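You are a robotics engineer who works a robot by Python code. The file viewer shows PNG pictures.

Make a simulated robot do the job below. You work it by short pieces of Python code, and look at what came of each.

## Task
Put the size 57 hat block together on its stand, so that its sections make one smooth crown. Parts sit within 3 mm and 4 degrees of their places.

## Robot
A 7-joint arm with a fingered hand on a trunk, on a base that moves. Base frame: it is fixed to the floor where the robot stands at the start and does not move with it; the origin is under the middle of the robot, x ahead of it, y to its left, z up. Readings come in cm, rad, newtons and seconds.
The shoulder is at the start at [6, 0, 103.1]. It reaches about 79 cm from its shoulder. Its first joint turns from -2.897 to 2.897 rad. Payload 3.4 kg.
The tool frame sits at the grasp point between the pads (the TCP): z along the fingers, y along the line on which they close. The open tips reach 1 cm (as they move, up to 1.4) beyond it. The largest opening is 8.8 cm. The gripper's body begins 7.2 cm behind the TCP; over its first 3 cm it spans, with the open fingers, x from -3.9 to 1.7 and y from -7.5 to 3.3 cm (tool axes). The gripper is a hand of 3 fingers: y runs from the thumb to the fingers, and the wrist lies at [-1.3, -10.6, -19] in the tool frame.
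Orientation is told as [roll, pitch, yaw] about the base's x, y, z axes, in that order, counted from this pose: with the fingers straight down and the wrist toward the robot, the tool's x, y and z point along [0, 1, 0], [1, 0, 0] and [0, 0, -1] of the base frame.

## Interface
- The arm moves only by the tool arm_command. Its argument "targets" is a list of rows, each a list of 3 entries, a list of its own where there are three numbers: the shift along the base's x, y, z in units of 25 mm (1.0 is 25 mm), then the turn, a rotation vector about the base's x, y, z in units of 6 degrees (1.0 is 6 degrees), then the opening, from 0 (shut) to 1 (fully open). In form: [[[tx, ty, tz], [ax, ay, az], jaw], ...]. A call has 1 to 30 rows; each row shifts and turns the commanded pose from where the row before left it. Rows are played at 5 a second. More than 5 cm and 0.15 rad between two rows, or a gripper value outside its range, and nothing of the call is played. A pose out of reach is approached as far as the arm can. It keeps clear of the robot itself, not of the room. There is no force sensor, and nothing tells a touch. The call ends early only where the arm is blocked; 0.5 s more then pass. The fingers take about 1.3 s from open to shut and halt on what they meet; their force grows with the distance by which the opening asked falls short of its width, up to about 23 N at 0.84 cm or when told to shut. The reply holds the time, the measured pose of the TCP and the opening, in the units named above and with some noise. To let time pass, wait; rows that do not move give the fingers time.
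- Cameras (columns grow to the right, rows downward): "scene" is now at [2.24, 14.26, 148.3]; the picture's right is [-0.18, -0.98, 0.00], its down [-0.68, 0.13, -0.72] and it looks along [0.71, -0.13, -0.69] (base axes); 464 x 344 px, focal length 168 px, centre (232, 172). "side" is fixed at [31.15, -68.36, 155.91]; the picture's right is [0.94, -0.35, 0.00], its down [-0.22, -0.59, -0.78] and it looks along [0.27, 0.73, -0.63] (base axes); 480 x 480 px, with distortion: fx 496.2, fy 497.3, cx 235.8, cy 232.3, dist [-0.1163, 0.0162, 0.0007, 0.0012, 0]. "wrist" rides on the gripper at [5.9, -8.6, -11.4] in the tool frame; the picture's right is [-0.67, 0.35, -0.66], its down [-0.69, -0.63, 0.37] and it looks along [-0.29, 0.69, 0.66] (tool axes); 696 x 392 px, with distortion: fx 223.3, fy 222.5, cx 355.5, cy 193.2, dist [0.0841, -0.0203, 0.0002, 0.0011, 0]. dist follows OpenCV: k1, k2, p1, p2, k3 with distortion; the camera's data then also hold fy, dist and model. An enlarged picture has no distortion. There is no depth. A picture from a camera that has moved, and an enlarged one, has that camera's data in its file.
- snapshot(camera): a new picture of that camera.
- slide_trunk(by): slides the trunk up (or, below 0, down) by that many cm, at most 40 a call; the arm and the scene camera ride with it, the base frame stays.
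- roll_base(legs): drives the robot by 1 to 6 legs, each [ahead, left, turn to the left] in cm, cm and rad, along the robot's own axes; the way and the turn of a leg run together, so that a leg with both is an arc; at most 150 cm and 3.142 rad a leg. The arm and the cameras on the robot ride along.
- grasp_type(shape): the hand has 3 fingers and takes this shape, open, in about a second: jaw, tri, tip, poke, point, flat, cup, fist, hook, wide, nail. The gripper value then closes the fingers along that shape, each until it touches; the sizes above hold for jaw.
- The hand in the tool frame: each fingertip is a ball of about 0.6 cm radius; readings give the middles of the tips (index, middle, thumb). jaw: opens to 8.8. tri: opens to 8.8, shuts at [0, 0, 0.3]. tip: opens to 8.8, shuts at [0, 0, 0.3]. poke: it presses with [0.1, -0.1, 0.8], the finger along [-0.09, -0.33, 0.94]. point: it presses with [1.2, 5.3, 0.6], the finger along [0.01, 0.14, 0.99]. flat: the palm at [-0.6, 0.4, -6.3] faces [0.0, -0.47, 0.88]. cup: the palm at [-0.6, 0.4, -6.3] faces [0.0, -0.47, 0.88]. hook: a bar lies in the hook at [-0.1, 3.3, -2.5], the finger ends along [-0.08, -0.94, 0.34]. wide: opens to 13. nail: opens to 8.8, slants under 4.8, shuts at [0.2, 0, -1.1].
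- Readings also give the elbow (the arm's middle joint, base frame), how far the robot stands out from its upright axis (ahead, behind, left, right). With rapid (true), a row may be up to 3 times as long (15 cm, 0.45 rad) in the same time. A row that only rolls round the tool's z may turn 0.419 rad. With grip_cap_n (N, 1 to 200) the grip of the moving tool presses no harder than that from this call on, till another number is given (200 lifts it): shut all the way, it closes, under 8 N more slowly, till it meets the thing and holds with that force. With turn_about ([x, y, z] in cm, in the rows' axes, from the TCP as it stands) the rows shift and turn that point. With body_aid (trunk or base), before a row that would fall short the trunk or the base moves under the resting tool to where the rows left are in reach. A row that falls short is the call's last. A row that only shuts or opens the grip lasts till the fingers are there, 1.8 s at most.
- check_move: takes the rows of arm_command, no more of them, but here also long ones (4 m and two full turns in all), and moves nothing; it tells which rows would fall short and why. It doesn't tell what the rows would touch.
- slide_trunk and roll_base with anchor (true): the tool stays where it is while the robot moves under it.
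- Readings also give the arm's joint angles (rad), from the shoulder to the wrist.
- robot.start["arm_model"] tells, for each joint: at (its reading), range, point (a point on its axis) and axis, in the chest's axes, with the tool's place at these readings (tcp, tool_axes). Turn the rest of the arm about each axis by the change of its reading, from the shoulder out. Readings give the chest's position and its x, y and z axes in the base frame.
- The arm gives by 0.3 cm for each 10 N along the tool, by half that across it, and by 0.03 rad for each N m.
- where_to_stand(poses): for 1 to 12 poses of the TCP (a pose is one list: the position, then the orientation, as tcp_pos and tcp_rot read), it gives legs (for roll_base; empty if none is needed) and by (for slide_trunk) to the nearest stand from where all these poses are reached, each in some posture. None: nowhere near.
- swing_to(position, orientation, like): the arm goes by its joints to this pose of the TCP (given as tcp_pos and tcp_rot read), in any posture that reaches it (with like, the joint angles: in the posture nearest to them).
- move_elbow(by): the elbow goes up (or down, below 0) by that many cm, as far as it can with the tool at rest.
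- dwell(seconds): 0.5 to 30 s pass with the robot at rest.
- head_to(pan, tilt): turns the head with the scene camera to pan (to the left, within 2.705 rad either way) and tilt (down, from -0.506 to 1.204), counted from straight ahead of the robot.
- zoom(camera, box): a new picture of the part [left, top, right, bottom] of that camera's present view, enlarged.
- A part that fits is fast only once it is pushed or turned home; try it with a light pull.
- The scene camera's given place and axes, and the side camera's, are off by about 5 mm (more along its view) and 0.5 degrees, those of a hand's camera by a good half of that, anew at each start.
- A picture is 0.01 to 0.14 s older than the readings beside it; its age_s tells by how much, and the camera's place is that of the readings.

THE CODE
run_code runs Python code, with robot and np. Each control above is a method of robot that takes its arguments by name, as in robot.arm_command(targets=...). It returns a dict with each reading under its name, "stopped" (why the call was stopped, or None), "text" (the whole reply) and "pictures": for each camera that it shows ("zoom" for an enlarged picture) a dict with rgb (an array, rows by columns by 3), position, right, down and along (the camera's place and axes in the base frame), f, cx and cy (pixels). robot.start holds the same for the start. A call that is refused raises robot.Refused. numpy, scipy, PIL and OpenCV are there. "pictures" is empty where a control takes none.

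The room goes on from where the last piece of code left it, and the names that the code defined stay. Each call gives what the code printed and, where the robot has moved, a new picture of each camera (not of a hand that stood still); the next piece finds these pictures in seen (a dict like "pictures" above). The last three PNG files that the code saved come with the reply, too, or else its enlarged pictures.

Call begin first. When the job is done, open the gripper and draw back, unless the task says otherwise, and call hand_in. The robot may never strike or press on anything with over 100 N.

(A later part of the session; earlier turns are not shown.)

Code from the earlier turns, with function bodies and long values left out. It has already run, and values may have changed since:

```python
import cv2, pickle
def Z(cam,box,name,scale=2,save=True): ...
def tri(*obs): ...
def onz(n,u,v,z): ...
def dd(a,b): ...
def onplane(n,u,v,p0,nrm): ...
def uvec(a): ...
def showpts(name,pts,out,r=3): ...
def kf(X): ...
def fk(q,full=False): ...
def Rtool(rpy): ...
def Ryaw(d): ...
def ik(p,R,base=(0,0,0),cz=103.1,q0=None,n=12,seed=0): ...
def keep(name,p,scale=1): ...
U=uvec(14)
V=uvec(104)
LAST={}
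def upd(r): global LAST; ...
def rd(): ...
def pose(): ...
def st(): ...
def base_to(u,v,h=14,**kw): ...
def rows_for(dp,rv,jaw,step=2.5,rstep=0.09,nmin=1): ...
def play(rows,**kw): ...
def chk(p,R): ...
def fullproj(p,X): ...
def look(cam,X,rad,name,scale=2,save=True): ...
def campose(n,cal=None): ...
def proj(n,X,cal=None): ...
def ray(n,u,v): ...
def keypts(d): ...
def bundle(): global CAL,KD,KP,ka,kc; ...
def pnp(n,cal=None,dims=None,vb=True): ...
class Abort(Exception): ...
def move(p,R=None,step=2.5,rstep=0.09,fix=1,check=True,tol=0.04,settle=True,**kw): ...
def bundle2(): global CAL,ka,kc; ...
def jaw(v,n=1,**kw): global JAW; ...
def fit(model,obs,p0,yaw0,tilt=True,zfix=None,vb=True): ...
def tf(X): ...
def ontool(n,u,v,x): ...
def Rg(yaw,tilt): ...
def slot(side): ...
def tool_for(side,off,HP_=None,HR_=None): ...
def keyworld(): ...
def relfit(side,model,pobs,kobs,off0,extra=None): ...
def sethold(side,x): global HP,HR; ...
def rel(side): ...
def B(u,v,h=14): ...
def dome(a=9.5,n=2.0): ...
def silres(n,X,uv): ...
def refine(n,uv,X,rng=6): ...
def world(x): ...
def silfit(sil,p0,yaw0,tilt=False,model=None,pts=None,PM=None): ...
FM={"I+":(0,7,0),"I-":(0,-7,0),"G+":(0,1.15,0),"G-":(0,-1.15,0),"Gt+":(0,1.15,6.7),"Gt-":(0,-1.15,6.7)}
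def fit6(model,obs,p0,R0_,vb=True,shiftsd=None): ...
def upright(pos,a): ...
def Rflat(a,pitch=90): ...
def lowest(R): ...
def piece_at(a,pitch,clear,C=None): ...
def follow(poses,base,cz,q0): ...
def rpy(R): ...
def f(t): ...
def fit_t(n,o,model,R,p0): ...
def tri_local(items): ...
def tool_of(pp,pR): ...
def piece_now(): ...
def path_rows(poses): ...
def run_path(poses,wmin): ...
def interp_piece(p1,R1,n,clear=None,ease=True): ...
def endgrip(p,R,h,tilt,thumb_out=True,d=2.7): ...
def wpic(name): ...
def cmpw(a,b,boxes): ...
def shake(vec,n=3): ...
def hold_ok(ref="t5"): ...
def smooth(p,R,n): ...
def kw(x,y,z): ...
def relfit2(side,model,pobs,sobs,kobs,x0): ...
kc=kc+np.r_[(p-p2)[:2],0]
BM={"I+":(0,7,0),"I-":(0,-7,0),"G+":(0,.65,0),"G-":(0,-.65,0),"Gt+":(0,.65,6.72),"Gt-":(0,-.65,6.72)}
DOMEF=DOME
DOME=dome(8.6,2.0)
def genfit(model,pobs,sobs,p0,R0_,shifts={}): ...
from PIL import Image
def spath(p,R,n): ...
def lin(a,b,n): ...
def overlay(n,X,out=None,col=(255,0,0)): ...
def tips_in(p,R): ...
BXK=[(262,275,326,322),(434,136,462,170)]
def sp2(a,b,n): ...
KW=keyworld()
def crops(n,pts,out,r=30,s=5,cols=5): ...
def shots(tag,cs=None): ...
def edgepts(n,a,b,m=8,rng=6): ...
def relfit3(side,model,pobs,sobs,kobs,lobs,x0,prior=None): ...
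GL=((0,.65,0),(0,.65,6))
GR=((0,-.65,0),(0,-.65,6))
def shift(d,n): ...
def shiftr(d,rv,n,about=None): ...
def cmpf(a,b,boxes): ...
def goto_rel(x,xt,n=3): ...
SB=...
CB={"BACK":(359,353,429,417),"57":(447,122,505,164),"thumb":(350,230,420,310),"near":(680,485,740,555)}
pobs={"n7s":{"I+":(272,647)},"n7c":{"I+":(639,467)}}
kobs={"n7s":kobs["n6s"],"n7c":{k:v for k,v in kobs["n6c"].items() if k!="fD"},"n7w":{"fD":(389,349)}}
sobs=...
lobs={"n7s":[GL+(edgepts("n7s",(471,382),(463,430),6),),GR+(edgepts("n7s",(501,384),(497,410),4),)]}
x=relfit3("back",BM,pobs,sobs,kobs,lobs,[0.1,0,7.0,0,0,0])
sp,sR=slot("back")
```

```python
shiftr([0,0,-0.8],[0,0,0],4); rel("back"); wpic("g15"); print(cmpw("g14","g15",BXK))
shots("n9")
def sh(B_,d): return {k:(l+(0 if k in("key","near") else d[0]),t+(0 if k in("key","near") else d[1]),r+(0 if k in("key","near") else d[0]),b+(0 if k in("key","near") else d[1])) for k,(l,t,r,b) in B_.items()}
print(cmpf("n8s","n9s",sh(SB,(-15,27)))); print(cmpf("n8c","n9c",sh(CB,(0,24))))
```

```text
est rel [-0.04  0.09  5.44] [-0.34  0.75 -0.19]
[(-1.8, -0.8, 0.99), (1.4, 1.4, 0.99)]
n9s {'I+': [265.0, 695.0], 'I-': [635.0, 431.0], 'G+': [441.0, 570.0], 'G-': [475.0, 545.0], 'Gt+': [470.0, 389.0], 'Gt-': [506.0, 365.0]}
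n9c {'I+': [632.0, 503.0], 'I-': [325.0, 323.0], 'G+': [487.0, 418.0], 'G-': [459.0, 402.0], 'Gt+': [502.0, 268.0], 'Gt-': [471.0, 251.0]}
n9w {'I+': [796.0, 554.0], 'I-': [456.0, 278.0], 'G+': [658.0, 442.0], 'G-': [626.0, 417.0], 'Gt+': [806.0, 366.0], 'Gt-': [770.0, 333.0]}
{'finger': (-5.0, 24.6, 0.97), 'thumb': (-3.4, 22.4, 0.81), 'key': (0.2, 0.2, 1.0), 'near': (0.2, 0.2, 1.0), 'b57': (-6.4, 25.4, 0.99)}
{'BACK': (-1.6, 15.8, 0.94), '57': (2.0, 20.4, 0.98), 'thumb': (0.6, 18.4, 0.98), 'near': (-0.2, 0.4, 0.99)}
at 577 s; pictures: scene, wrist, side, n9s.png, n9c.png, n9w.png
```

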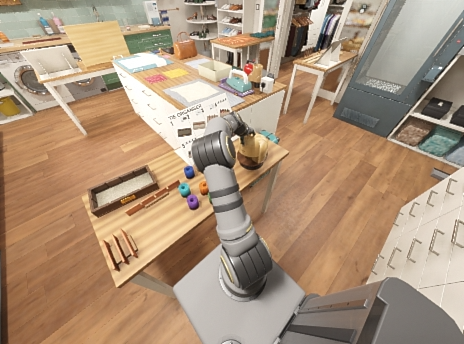

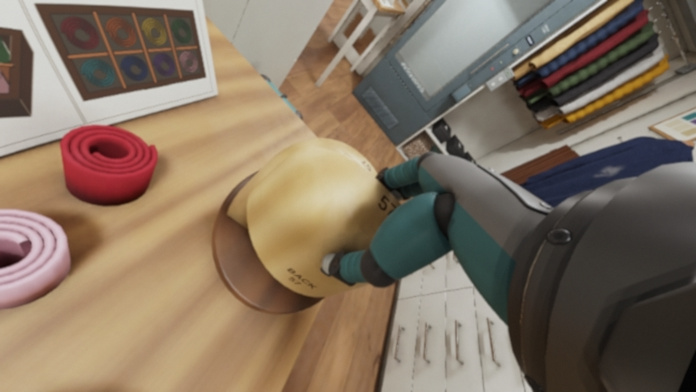

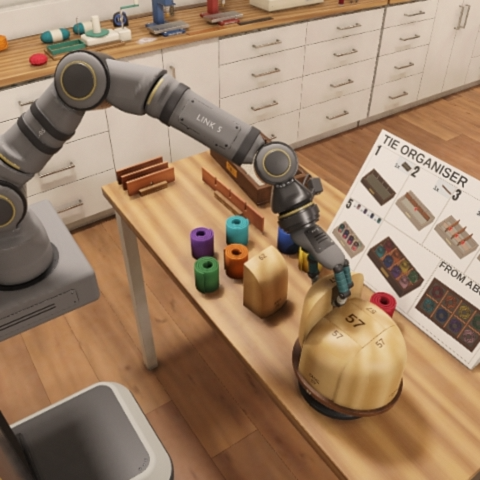

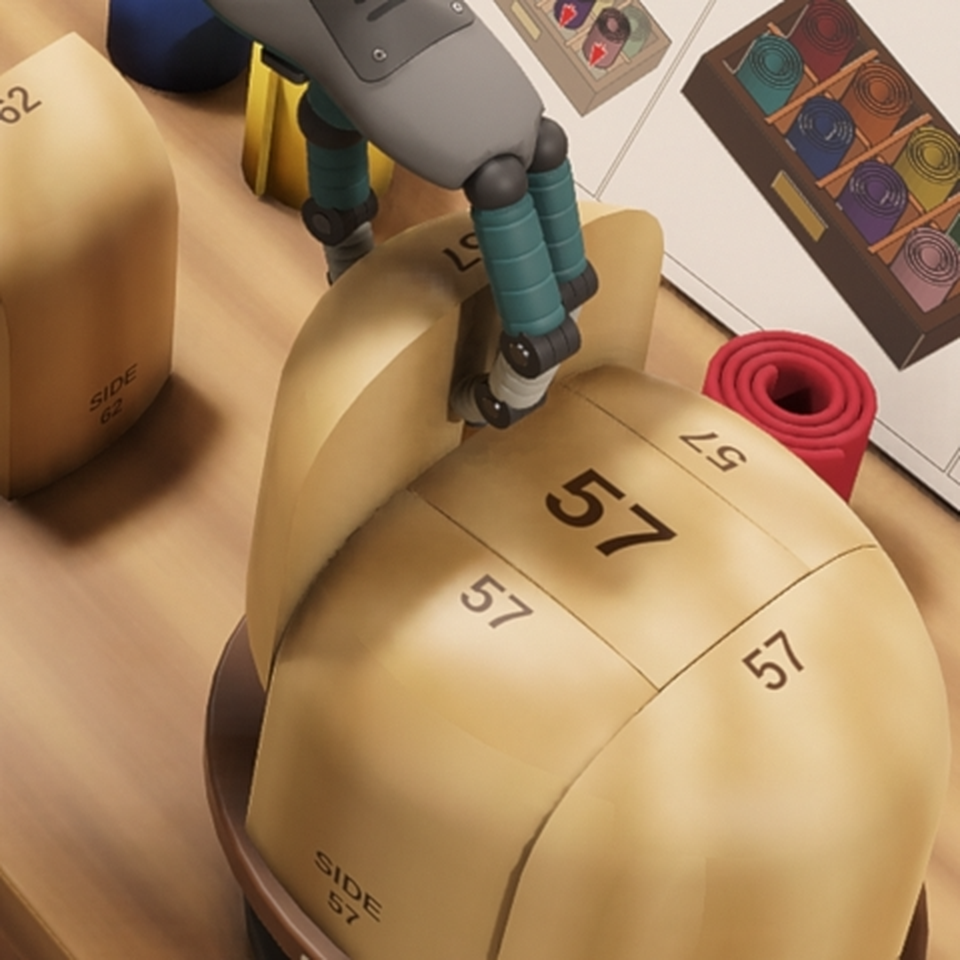

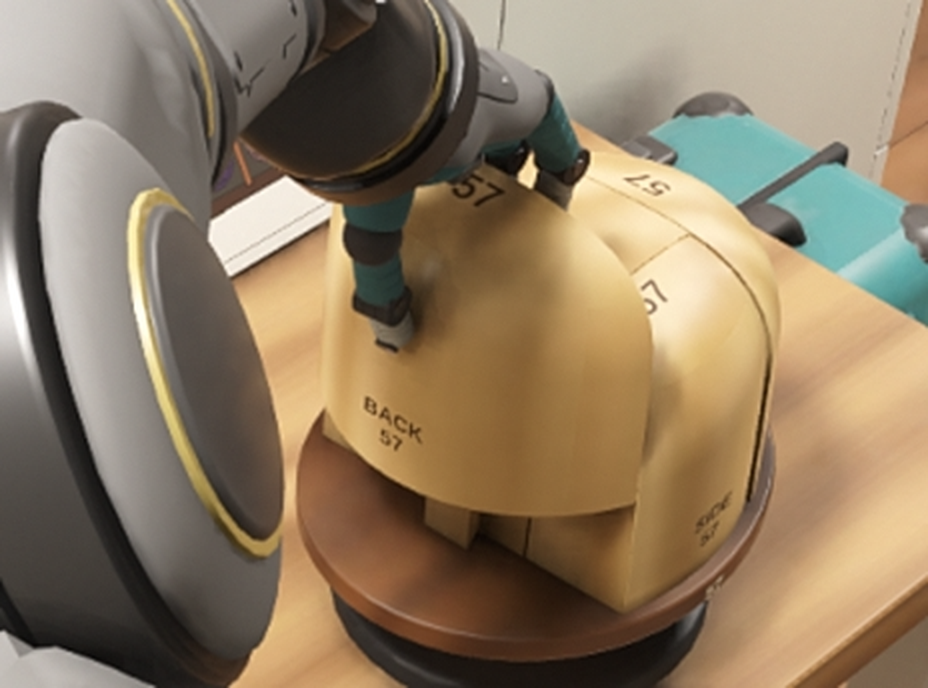

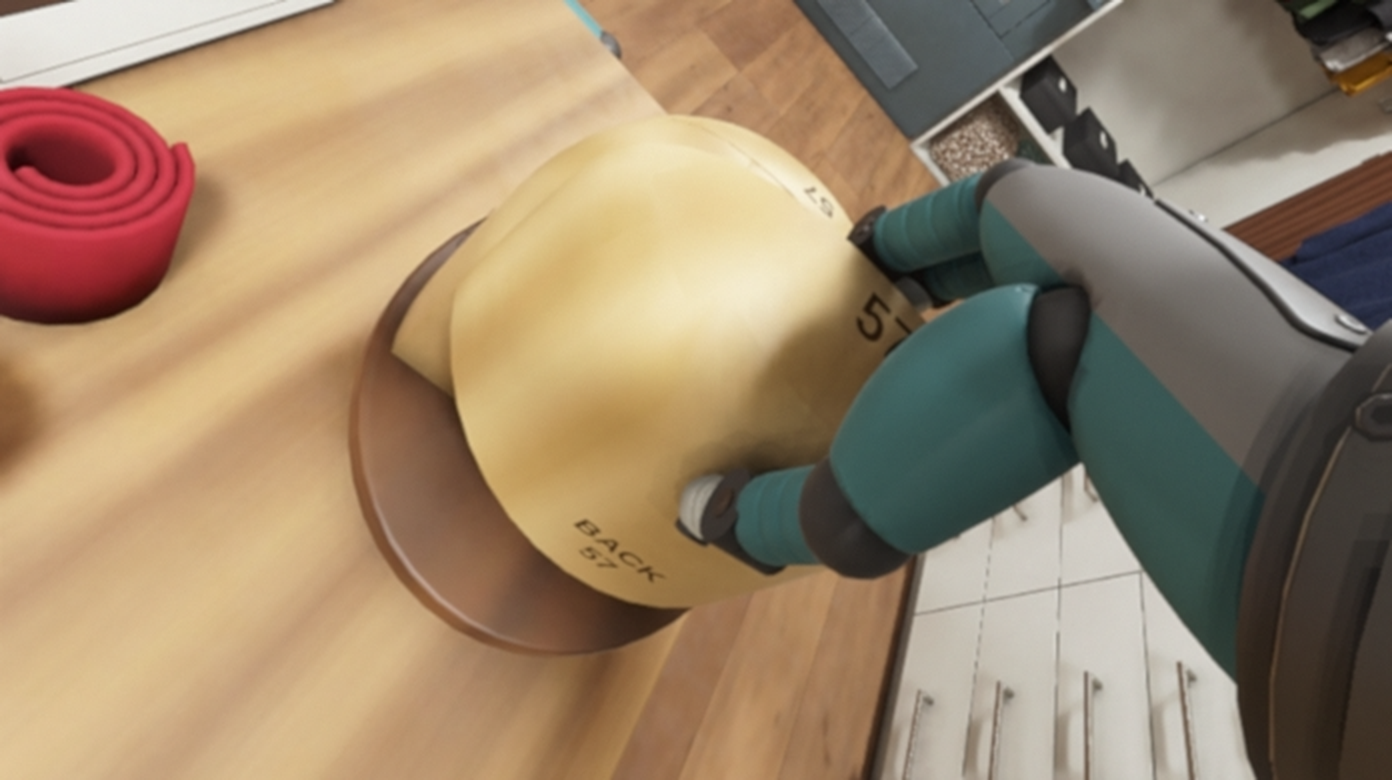

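```python
shiftr([0,0,-1.25],[0,0,0],5); rel("back"); wpic("g16"); print(cmpw("g15","g16",BXK))
shots("n10")
print(cmpf("n9s","n10s",sh(SB,(-20,52)))); print(cmpf("n9c","n10c",sh(CB,(0,42))))
sp,sR=slot("back"); print(tips_in(sp,sR))
```

```text
est rel [0.01 0.04 4.19] [-0.34  0.75 -0.19]
[(-0.2, -0.2, 1.0), (-0.2, -0.2, 1.0)]
n10s {'I+': [261.0, 724.0], 'I-': [628.0, 461.0], 'G+': [435.0, 599.0], 'G-': [469.0, 575.0], 'Gt+': [463.0, 422.0], 'Gt-': [499.0, 398.0]}
n10c {'I+': [626.0, 529.0], 'I-': [322.0, 350.0], 'G+': [483.0, 445.0], 'G-': [455.0, 428.0], 'Gt+': [497.0, 297.0], 'Gt-': [467.0, 281.0]}
n10w {'I+': [767.0, 562.0], 'I-': [439.0, 298.0], 'G+': [634.0, 455.0], 'G-': [604.0, 431.0], 'Gt+': [777.0, 383.0], 'Gt-': [743.0, 351.0]}
{'finger': (-7.6, 36.4, 0.94), 'thumb': (-4.4, 34.4, 0.73), 'key': (0.2, 0.2, 1.0), 'near': (0.2, 0.2, 1.0), 'b57': (-6.4, 36.2, 1.0)}
{'BACK': (-2.4, 27.4, 0.96), '57': (-3.2, 31.6, 0.92), 'thumb': (-2.2, 29.6, 0.98), 'near': (0.2, -0.2, 1.0)}
[[-0.03 -0.32 11.24]
 [-0.24  1.03 11.27]
 [ 4.87 -0.05 10.88]]
at 579 s; pictures: scene, wrist, side, n10s.png, n10c.png, n10w.png
```

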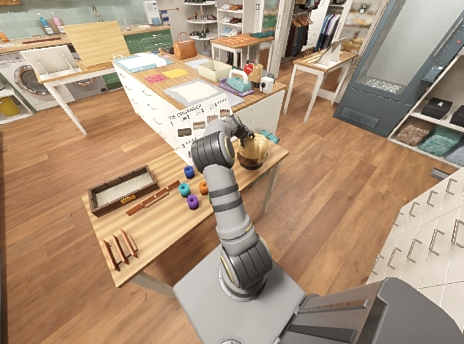

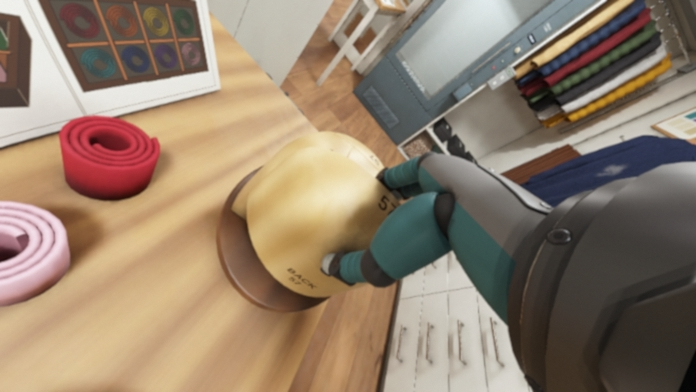

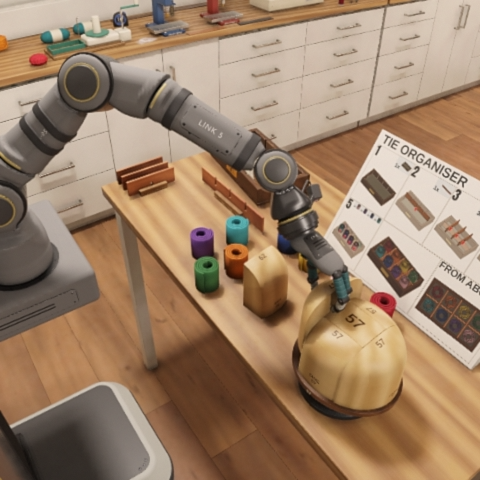

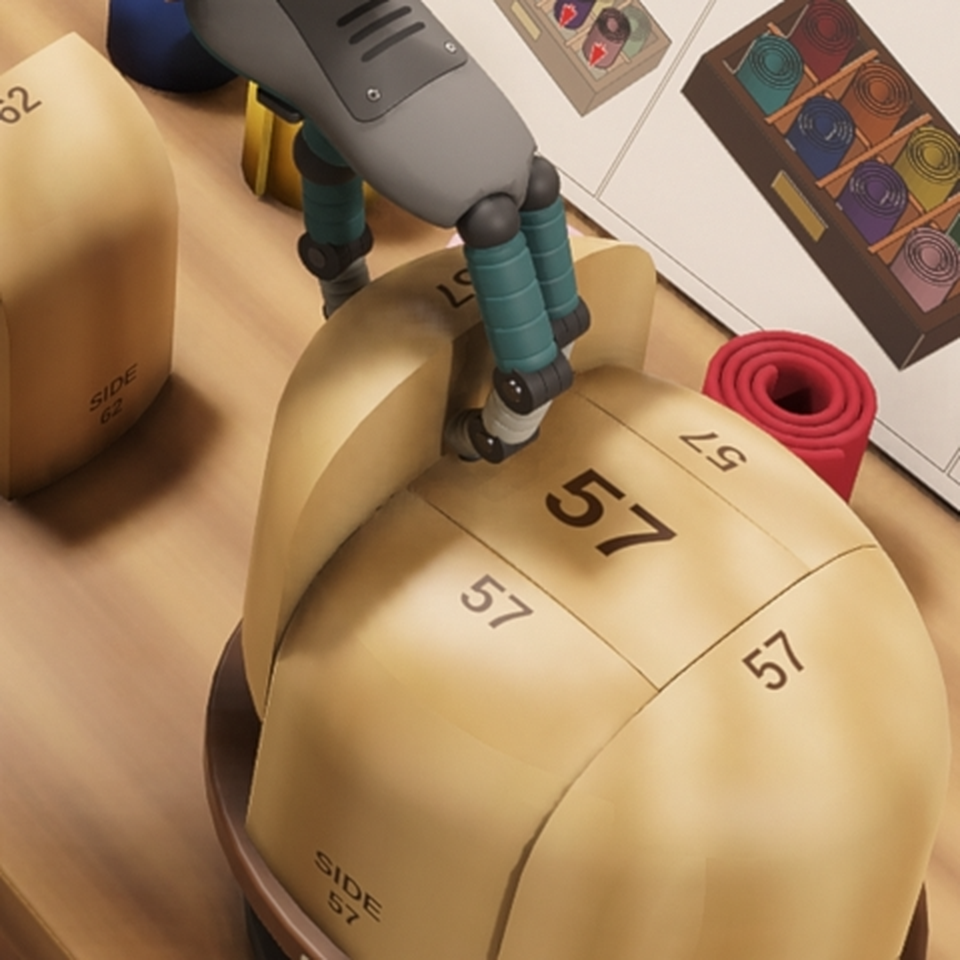

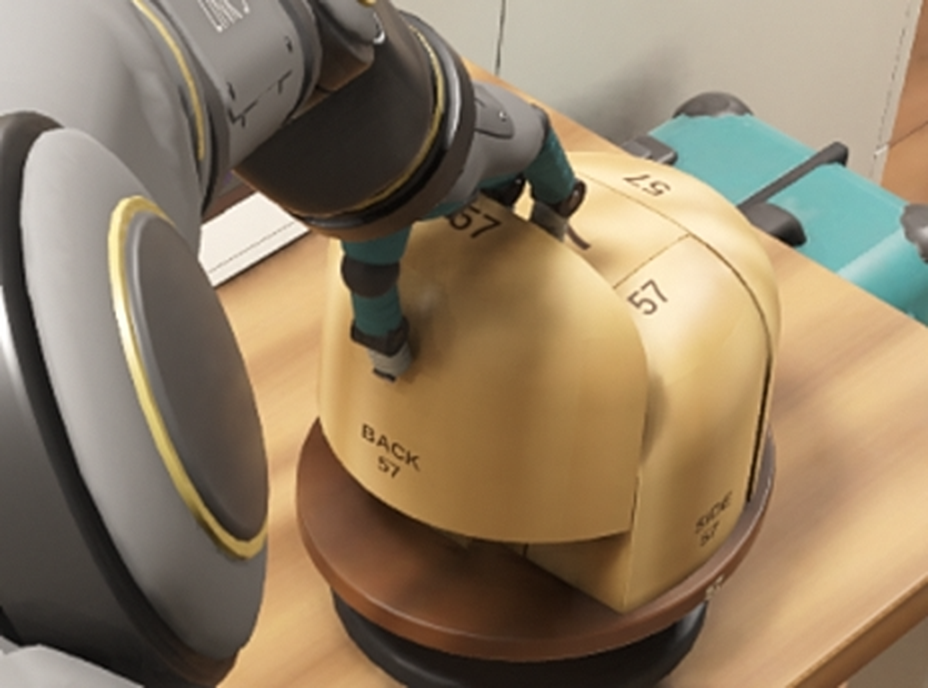

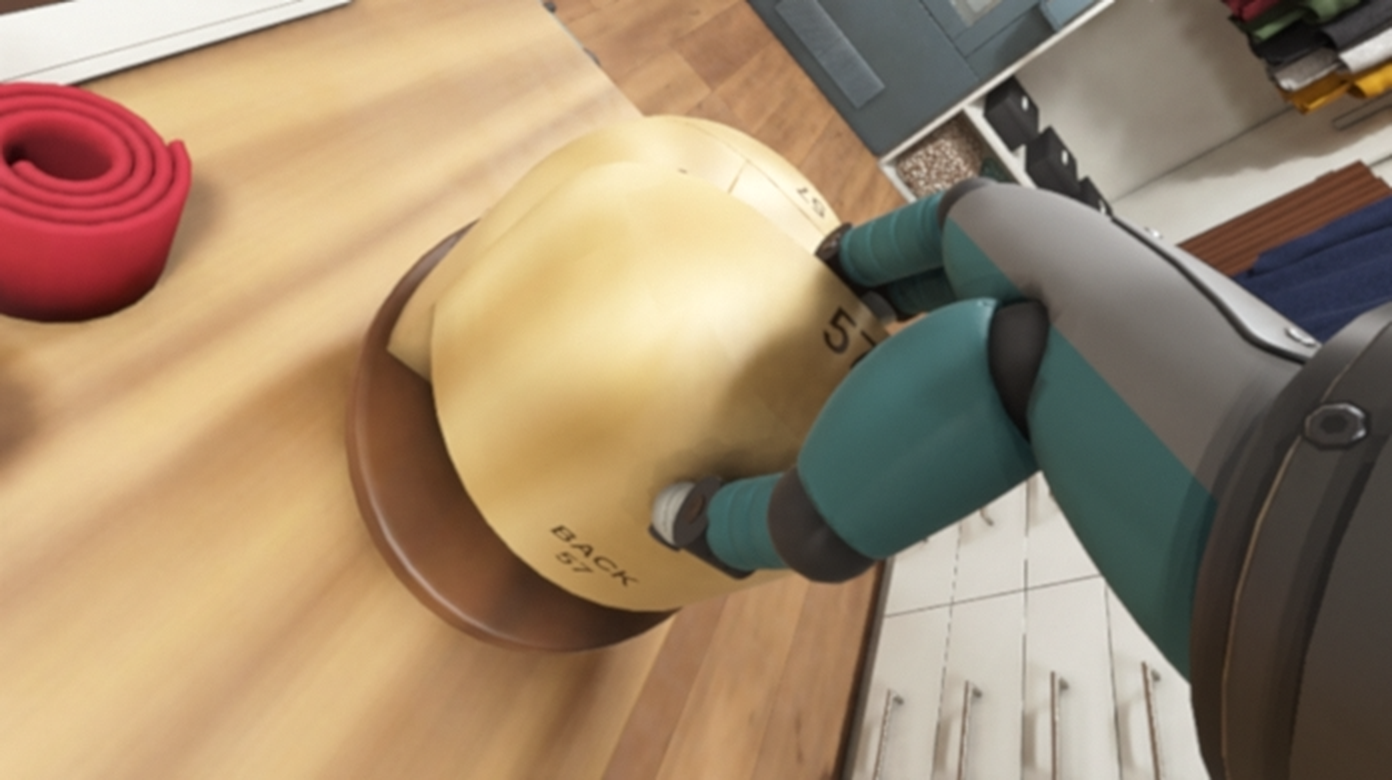

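```python
play([[[0,0,0],[0,0,0],v] for v in (0.36,0.42,0.47,0.52,0.57)]); JAW=0.57; robot.dwell(seconds=0.6); rd(); st()
shots("n11")
print(cmpf("n10s","n11s",{k:SB[k] for k in("key","near")}))
```

```text
tcp [64.28, -21.04, 97.43] rot deg [  1.26  -5.5  -73.17] w 4.97 q [0.234, 0.74, -0.635, 1.435, -0.25, 0.571, 1.086] elbow [35.51, 8.1, 126.32] base [10.57, 8.35, 0.245] cz 108.69
n11s {'I+': [268.0, 729.0], 'I-': [634.0, 465.0], 'G+': [441.0, 604.0], 'G-': [475.0, 579.0], 'Gt+': [470.0, 425.0], 'Gt-': [505.0, 401.0]}
n11c {'I+': [630.0, 525.0], 'I-': [326.0, 347.0], 'G+': [487.0, 441.0], 'G-': [459.0, 424.0], 'Gt+': [500.0, 293.0], 'Gt-': [470.0, 277.0]}
n11w {'I+': [771.0, 557.0], 'I-': [444.0, 293.0], 'G+': [638.0, 450.0], 'G-': [608.0, 426.0], 'Gt+': [779.0, 376.0], 'Gt-': [745.0, 344.0]}
{'key': (-0.2, -0.2, 1.0), 'near': (-0.4, -1.0, 1.0)}
at 581 s; pictures: scene, wrist, side, n11s.png, n11c.png, n11w.png
```

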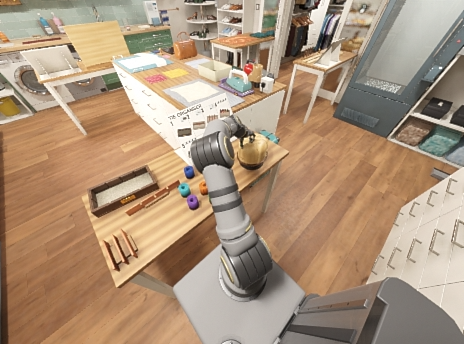

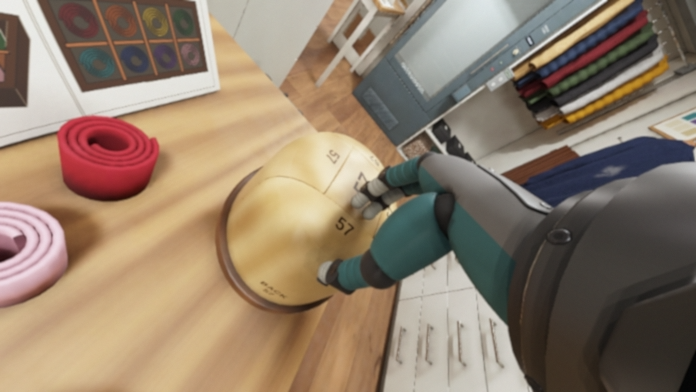

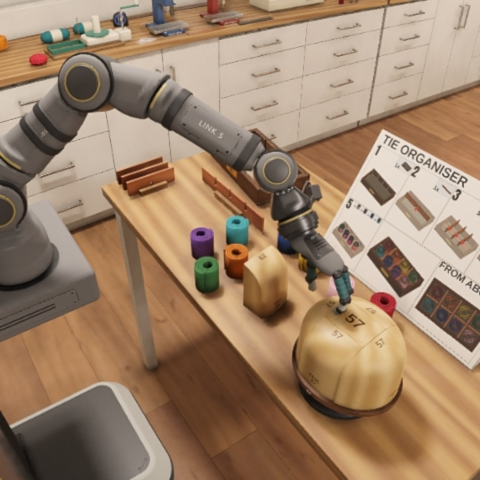

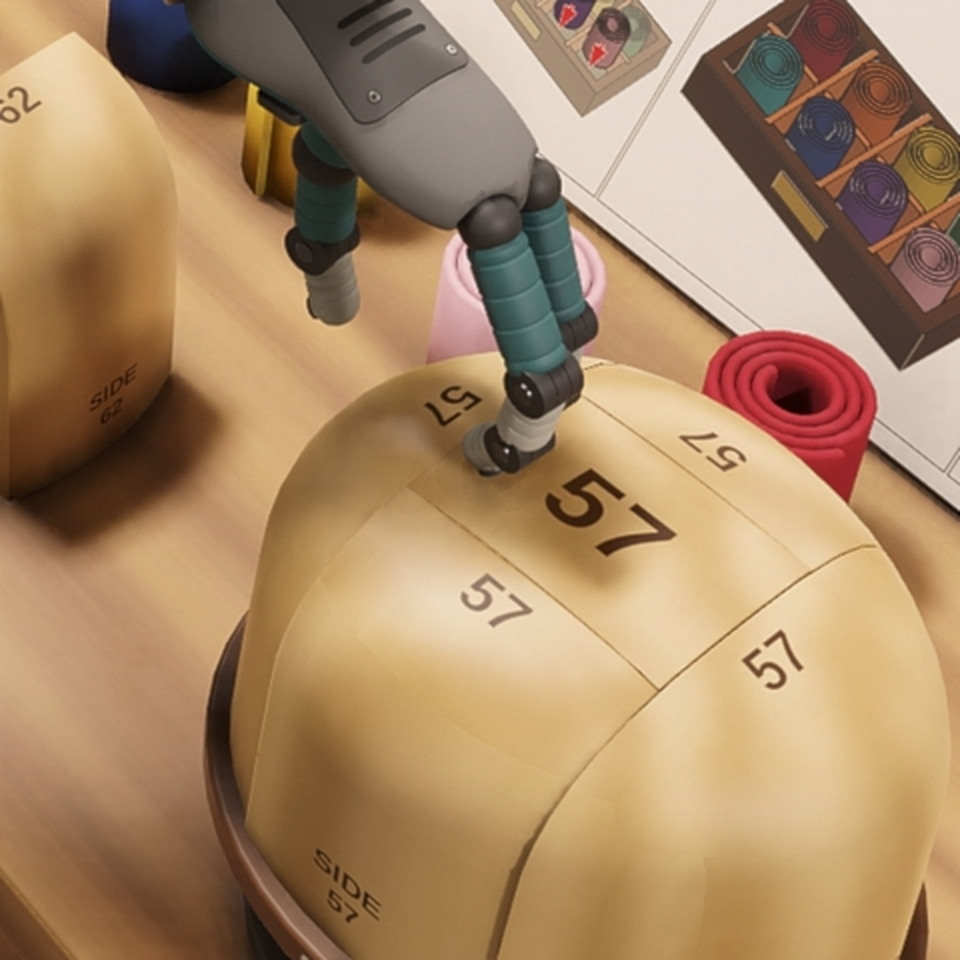

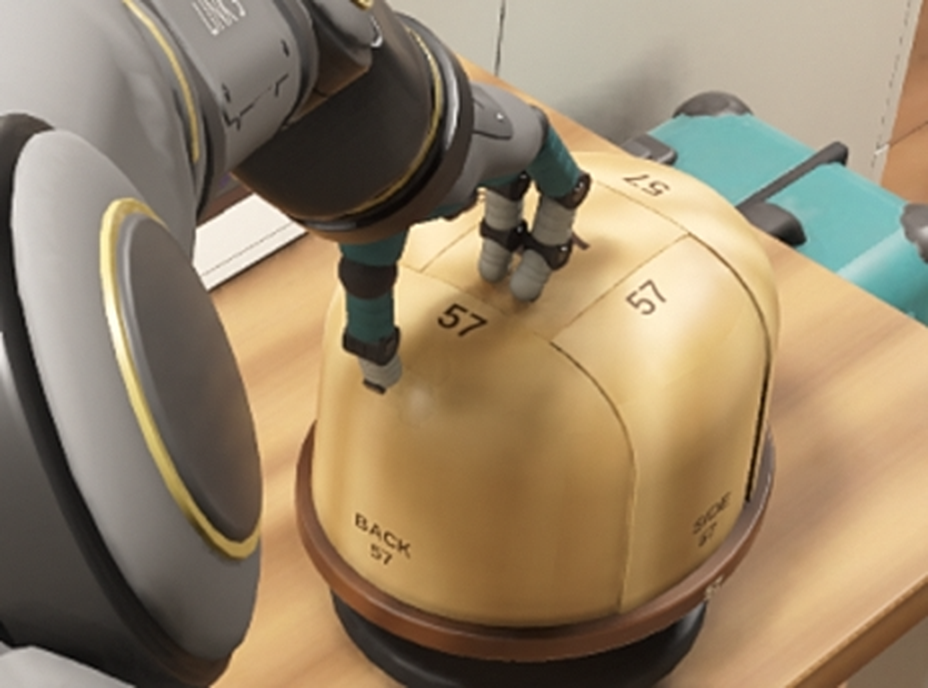

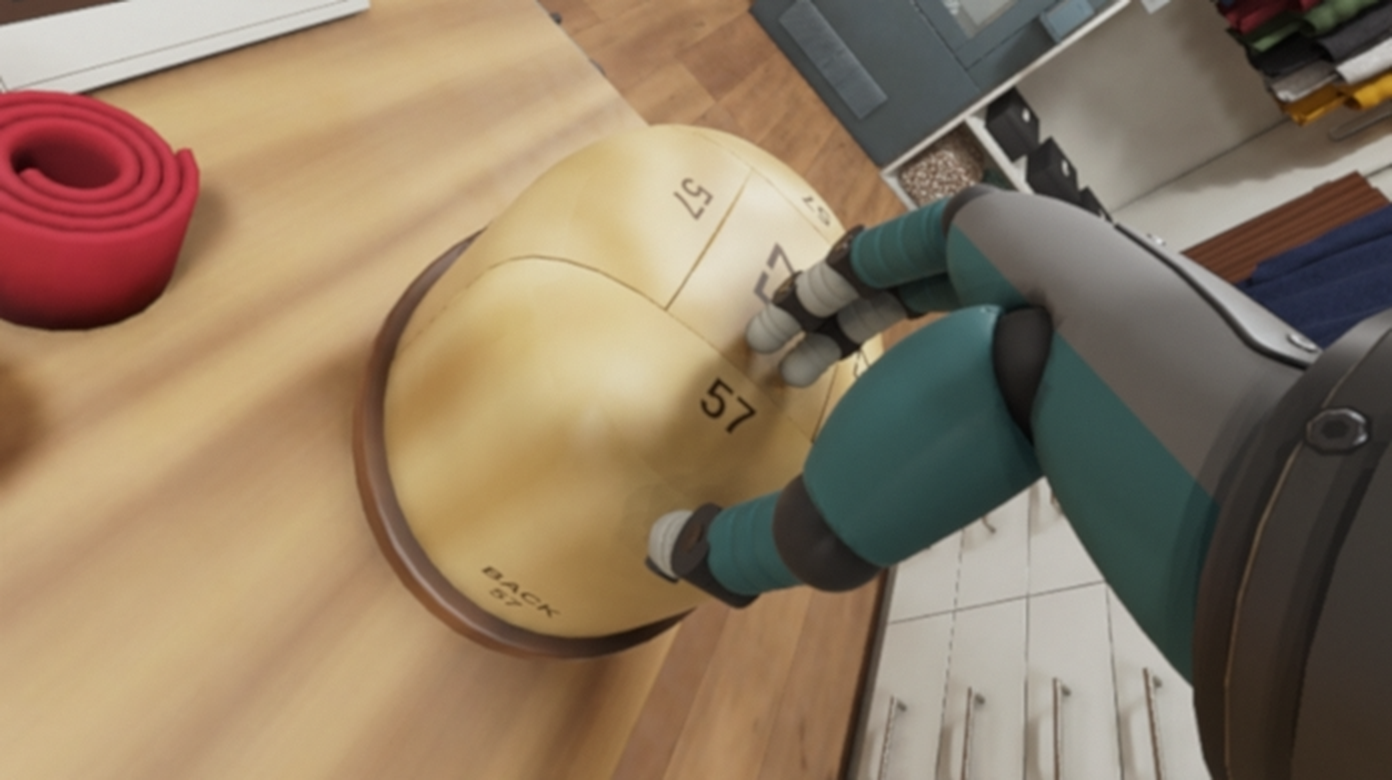

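```python
shiftr([0,0,2],[0,0,0],3); shiftr([0,0,8],[0,0,0],5); st()
sp,sR=slot("back"); cc=kc+[0,0,5]
look("side",cc,11,"v1s"); look("scene",cc,11,"v1c"); look("wrist",cc,11,"v1w")
```

```text
tcp [64.27, -21.02, 107.5] rot deg [  1.26  -5.5  -73.17] w 4.97 q [0.265, 0.607, -0.62, 1.274, -0.232, 0.813, 0.946] elbow [33.07, 7.59, 128.49] base [10.57, 8.35, 0.245] cz 108.69
at 585 s; pictures: scene, wrist, side, v1s.png, v1c.png, v1w.png
```

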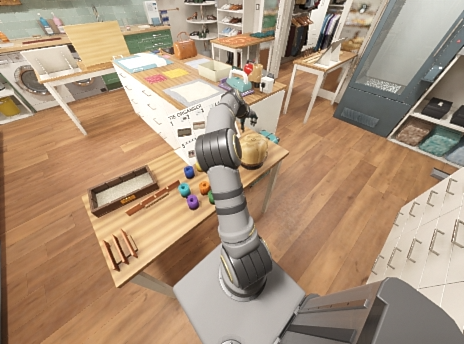

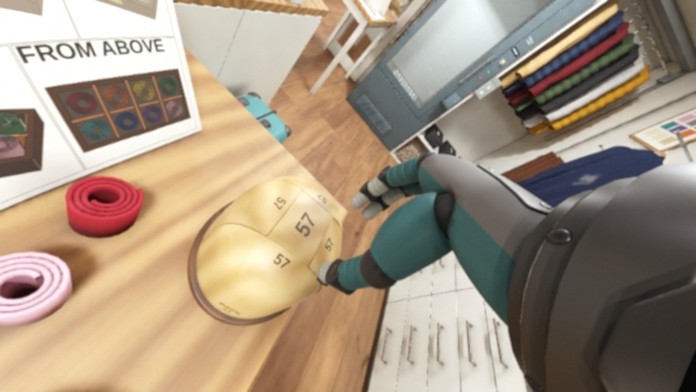

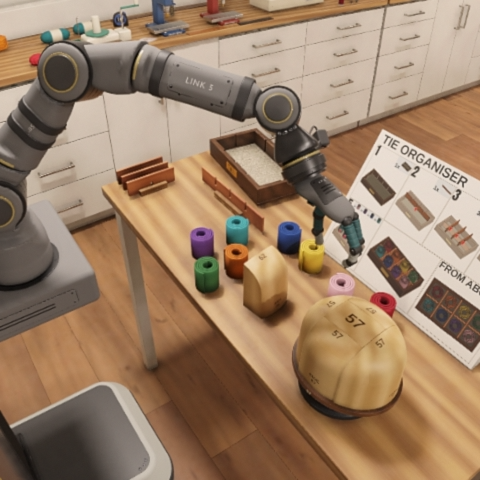

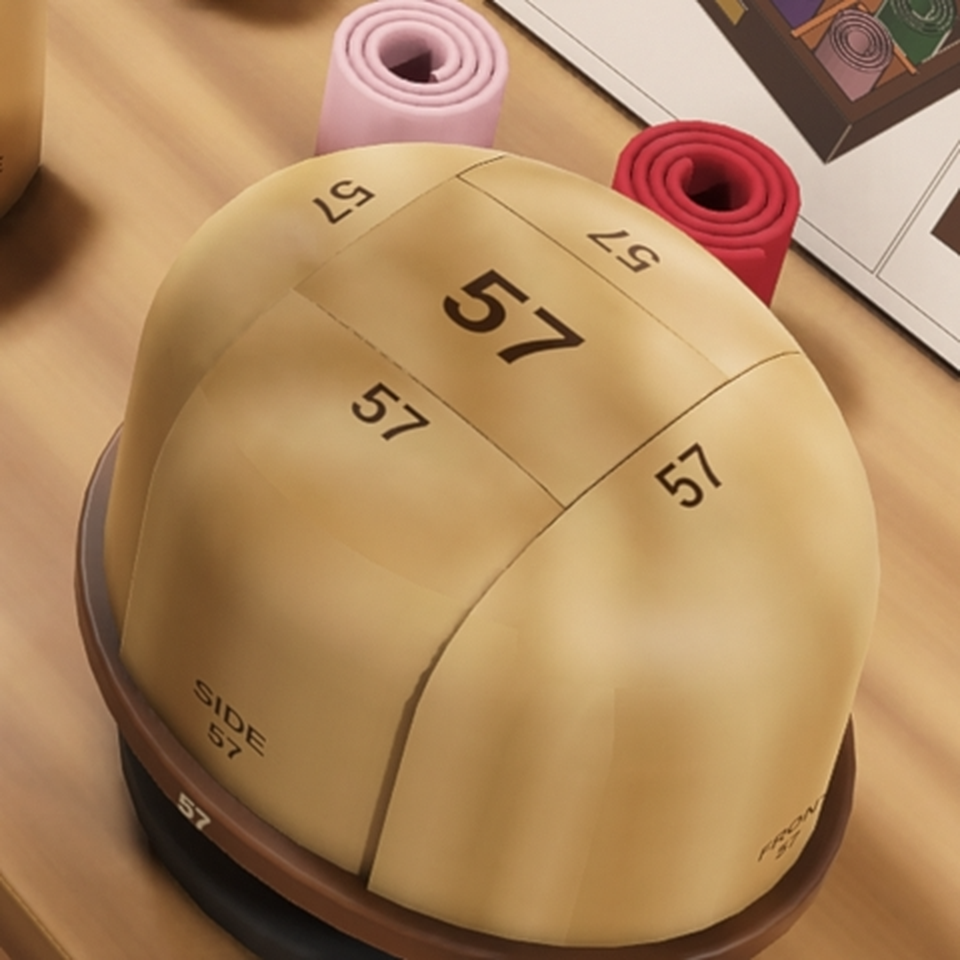

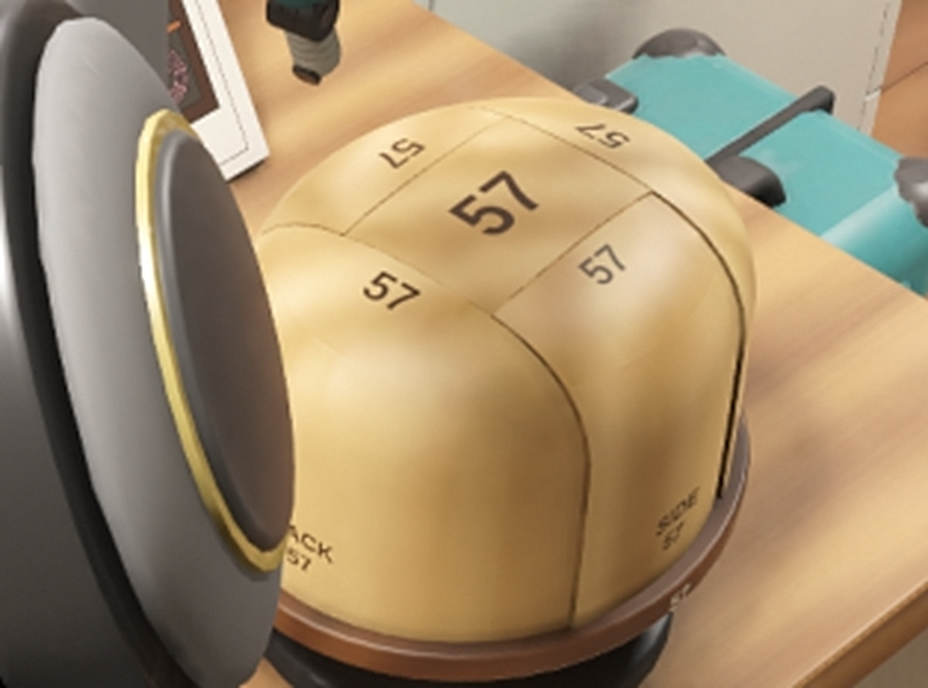

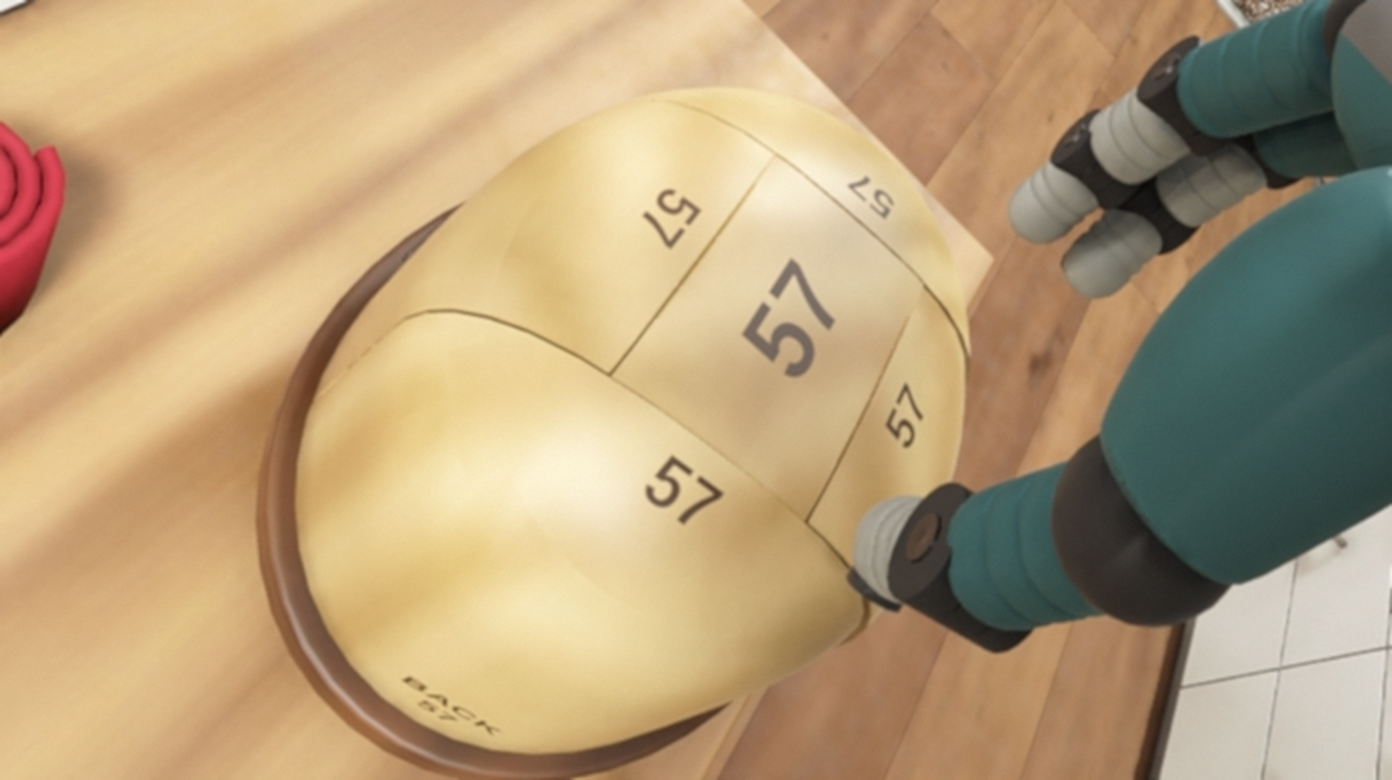

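```python
fp,fR=slot("front")
X=fp+fR@[0,-7,1.5]
print(X,KW["nB"])
look("side",X,4.5,"v2s"); look("scene",X,6,"v2c")
for k in ("nB","nA"): print(k,proj("v2s",KW[k]),proj("v2c",KW[k]))
```

```text
[ 61.02 -32.8   87.55] [ 61.02 -32.8   86.05]
nB [[460.18 587.25]] [[482.53 405.44]]
nA [[-107.56   58.31]] [[215.21 638.28]]
at 585 s; pictures: v2s.png, v2c.png
```

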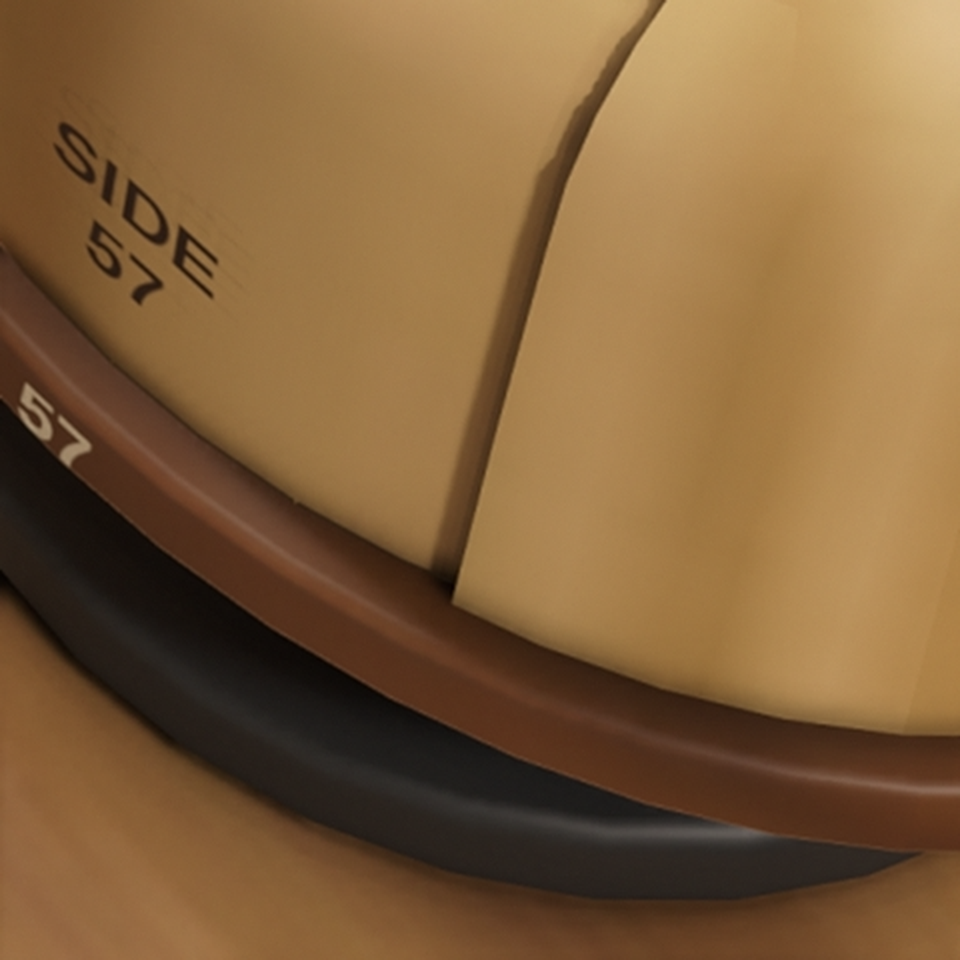

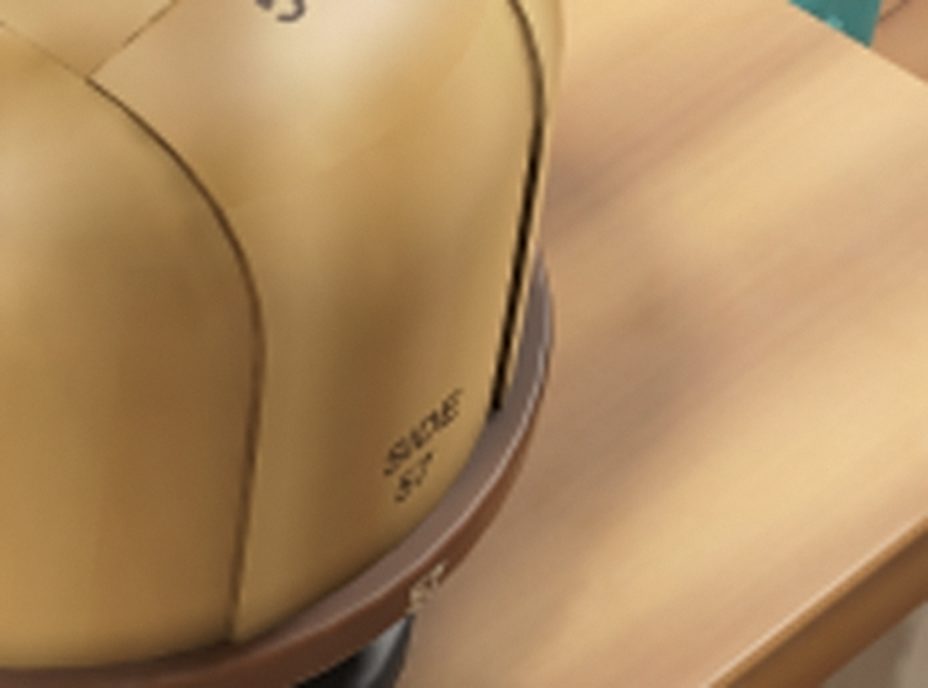

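```python
for uv in [(452,603),(455,582),(432,568),(297,502)]:
    print(uv,fR.T@(onz("v2s",*uv,kc[2])-fp))
print(FM)
crops("v1s",{"A":(296,288),"B":(566,508),"C":(729,381),"D":(457,176),"nA":(121,655),"F-":(369,888)},"cr1",r=25,cols=6)
for k in "ABCD": print(k,proj("v1s",KW[k]))
im=np.array(Image.open("v1s.png").convert("RGB"))
for D_,s in ((DOMEF,"front"),(DOME,"back")):
    p_,R_=slot(s); uv=proj("v1s",D_@R_.T+p_).astype(np.float32); cv2.polylines(im,[cv2.convexHull(uv).astype(np.int32)],True,(255,0,0),1)
Image.fromarray(im).save("v1s_o.png")
```

```text
(452, 603) [ 0.07 -7.19  0.  ]
(455, 582) [-0.07 -7.    0.  ]
(432, 568) [-0.32 -7.06  0.  ]
(297, 502) [-1.67 -7.56  0.  ]
{'I+': (0, 7, 0), 'I-': (0, -7, 0), 'G+': (0, 1.15, 0), 'G-': (0, -1.15, 0), 'Gt+': (0, 1.15, 6.7), 'Gt-': (0, -1.15, 6.7)}
A [[292.36 289.  ]]
B [[564.85 508.48]]
C [[726.82 382.4 ]]
D [[453.83 177.91]]
at 585 s; pictures: cr1.png, v1s_o.png
```

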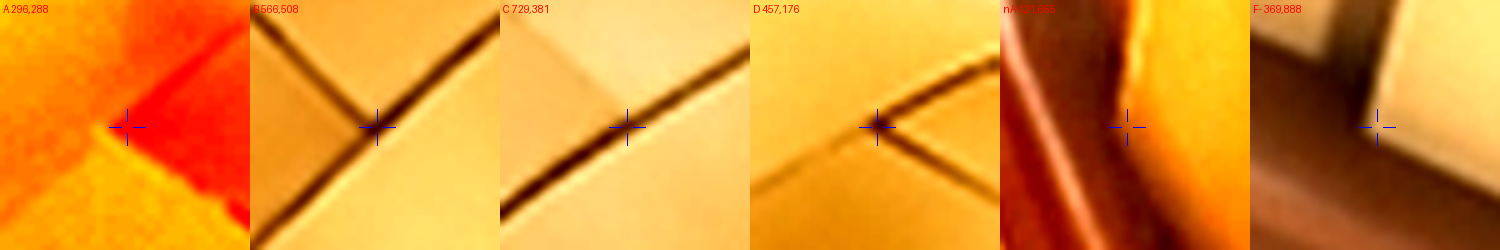

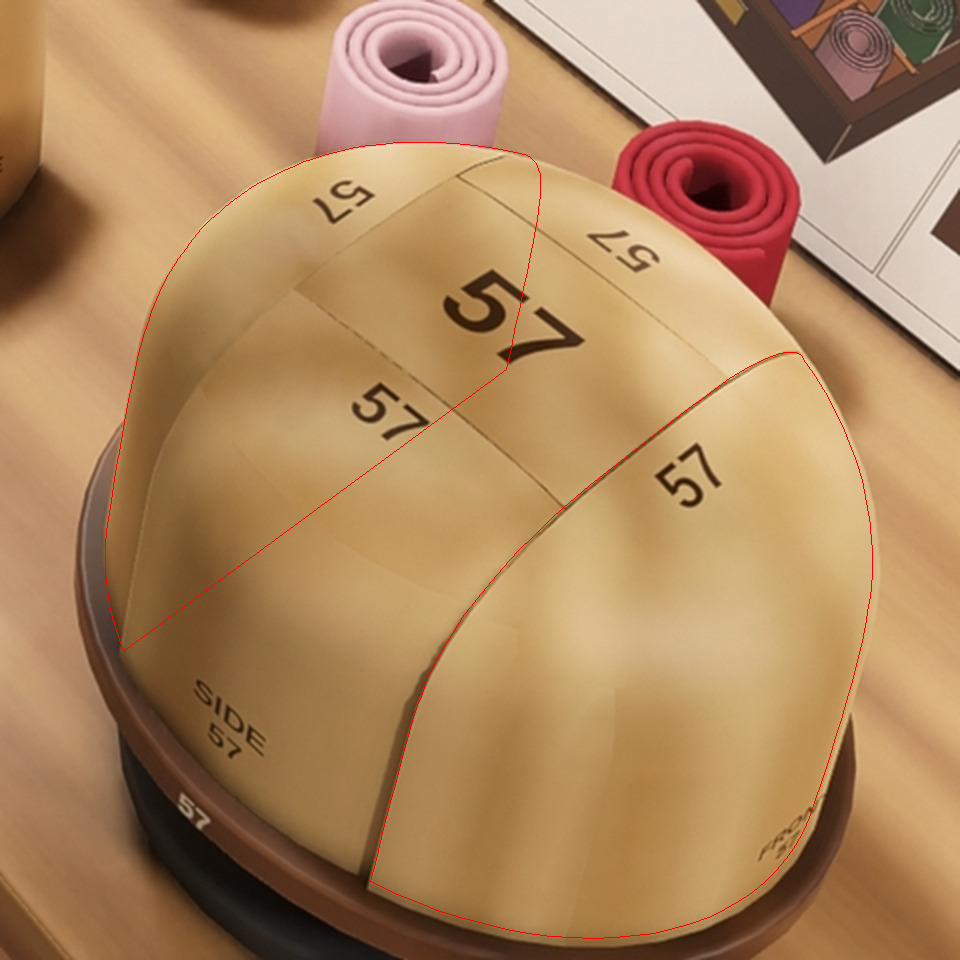

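```python
im=np.array(Image.open("v2s.png").convert("RGB")).astype(np.float32)[480:660,360:540]
im=(np.clip(im/160,0,1)**0.55*255).astype(np.uint8); Image.fromarray(im).resize((900,900),Image.BICUBIC).save("cr1.png")
print(fp@U,fp@V,kc@U,kc@V)
# camera place on the seam plane
for u in (8,12,15):
    cam_u=u+2.2
    s=(cam_u-fp@U)/(fR[:,1]@U); X=fp+fR[:,1]*s; print(u,X@V)
pz=robot.snapshot(camera="scene")["pictures"]["scene"]; b=np.array(LAST["robot x, y, heading"][:2]+[0]); print((np.array(pz["position"])-b)@U,(np.array(pz["position"])-b)@V,pz["position"],LAST["stands out"])
```

```text
58.24925272205171 -46.012967185475866 57.924725089593494 -42.046220178699265
8 -49.94397417952789
12 -49.61672605212898
15 -49.37128995657981
-0.4480440373070528 10.479683036267538 [  7.6   18.41 153.24] [52.1, 25.6, 26.7, 47.2]
at 585 s; pictures: cr1.png
```

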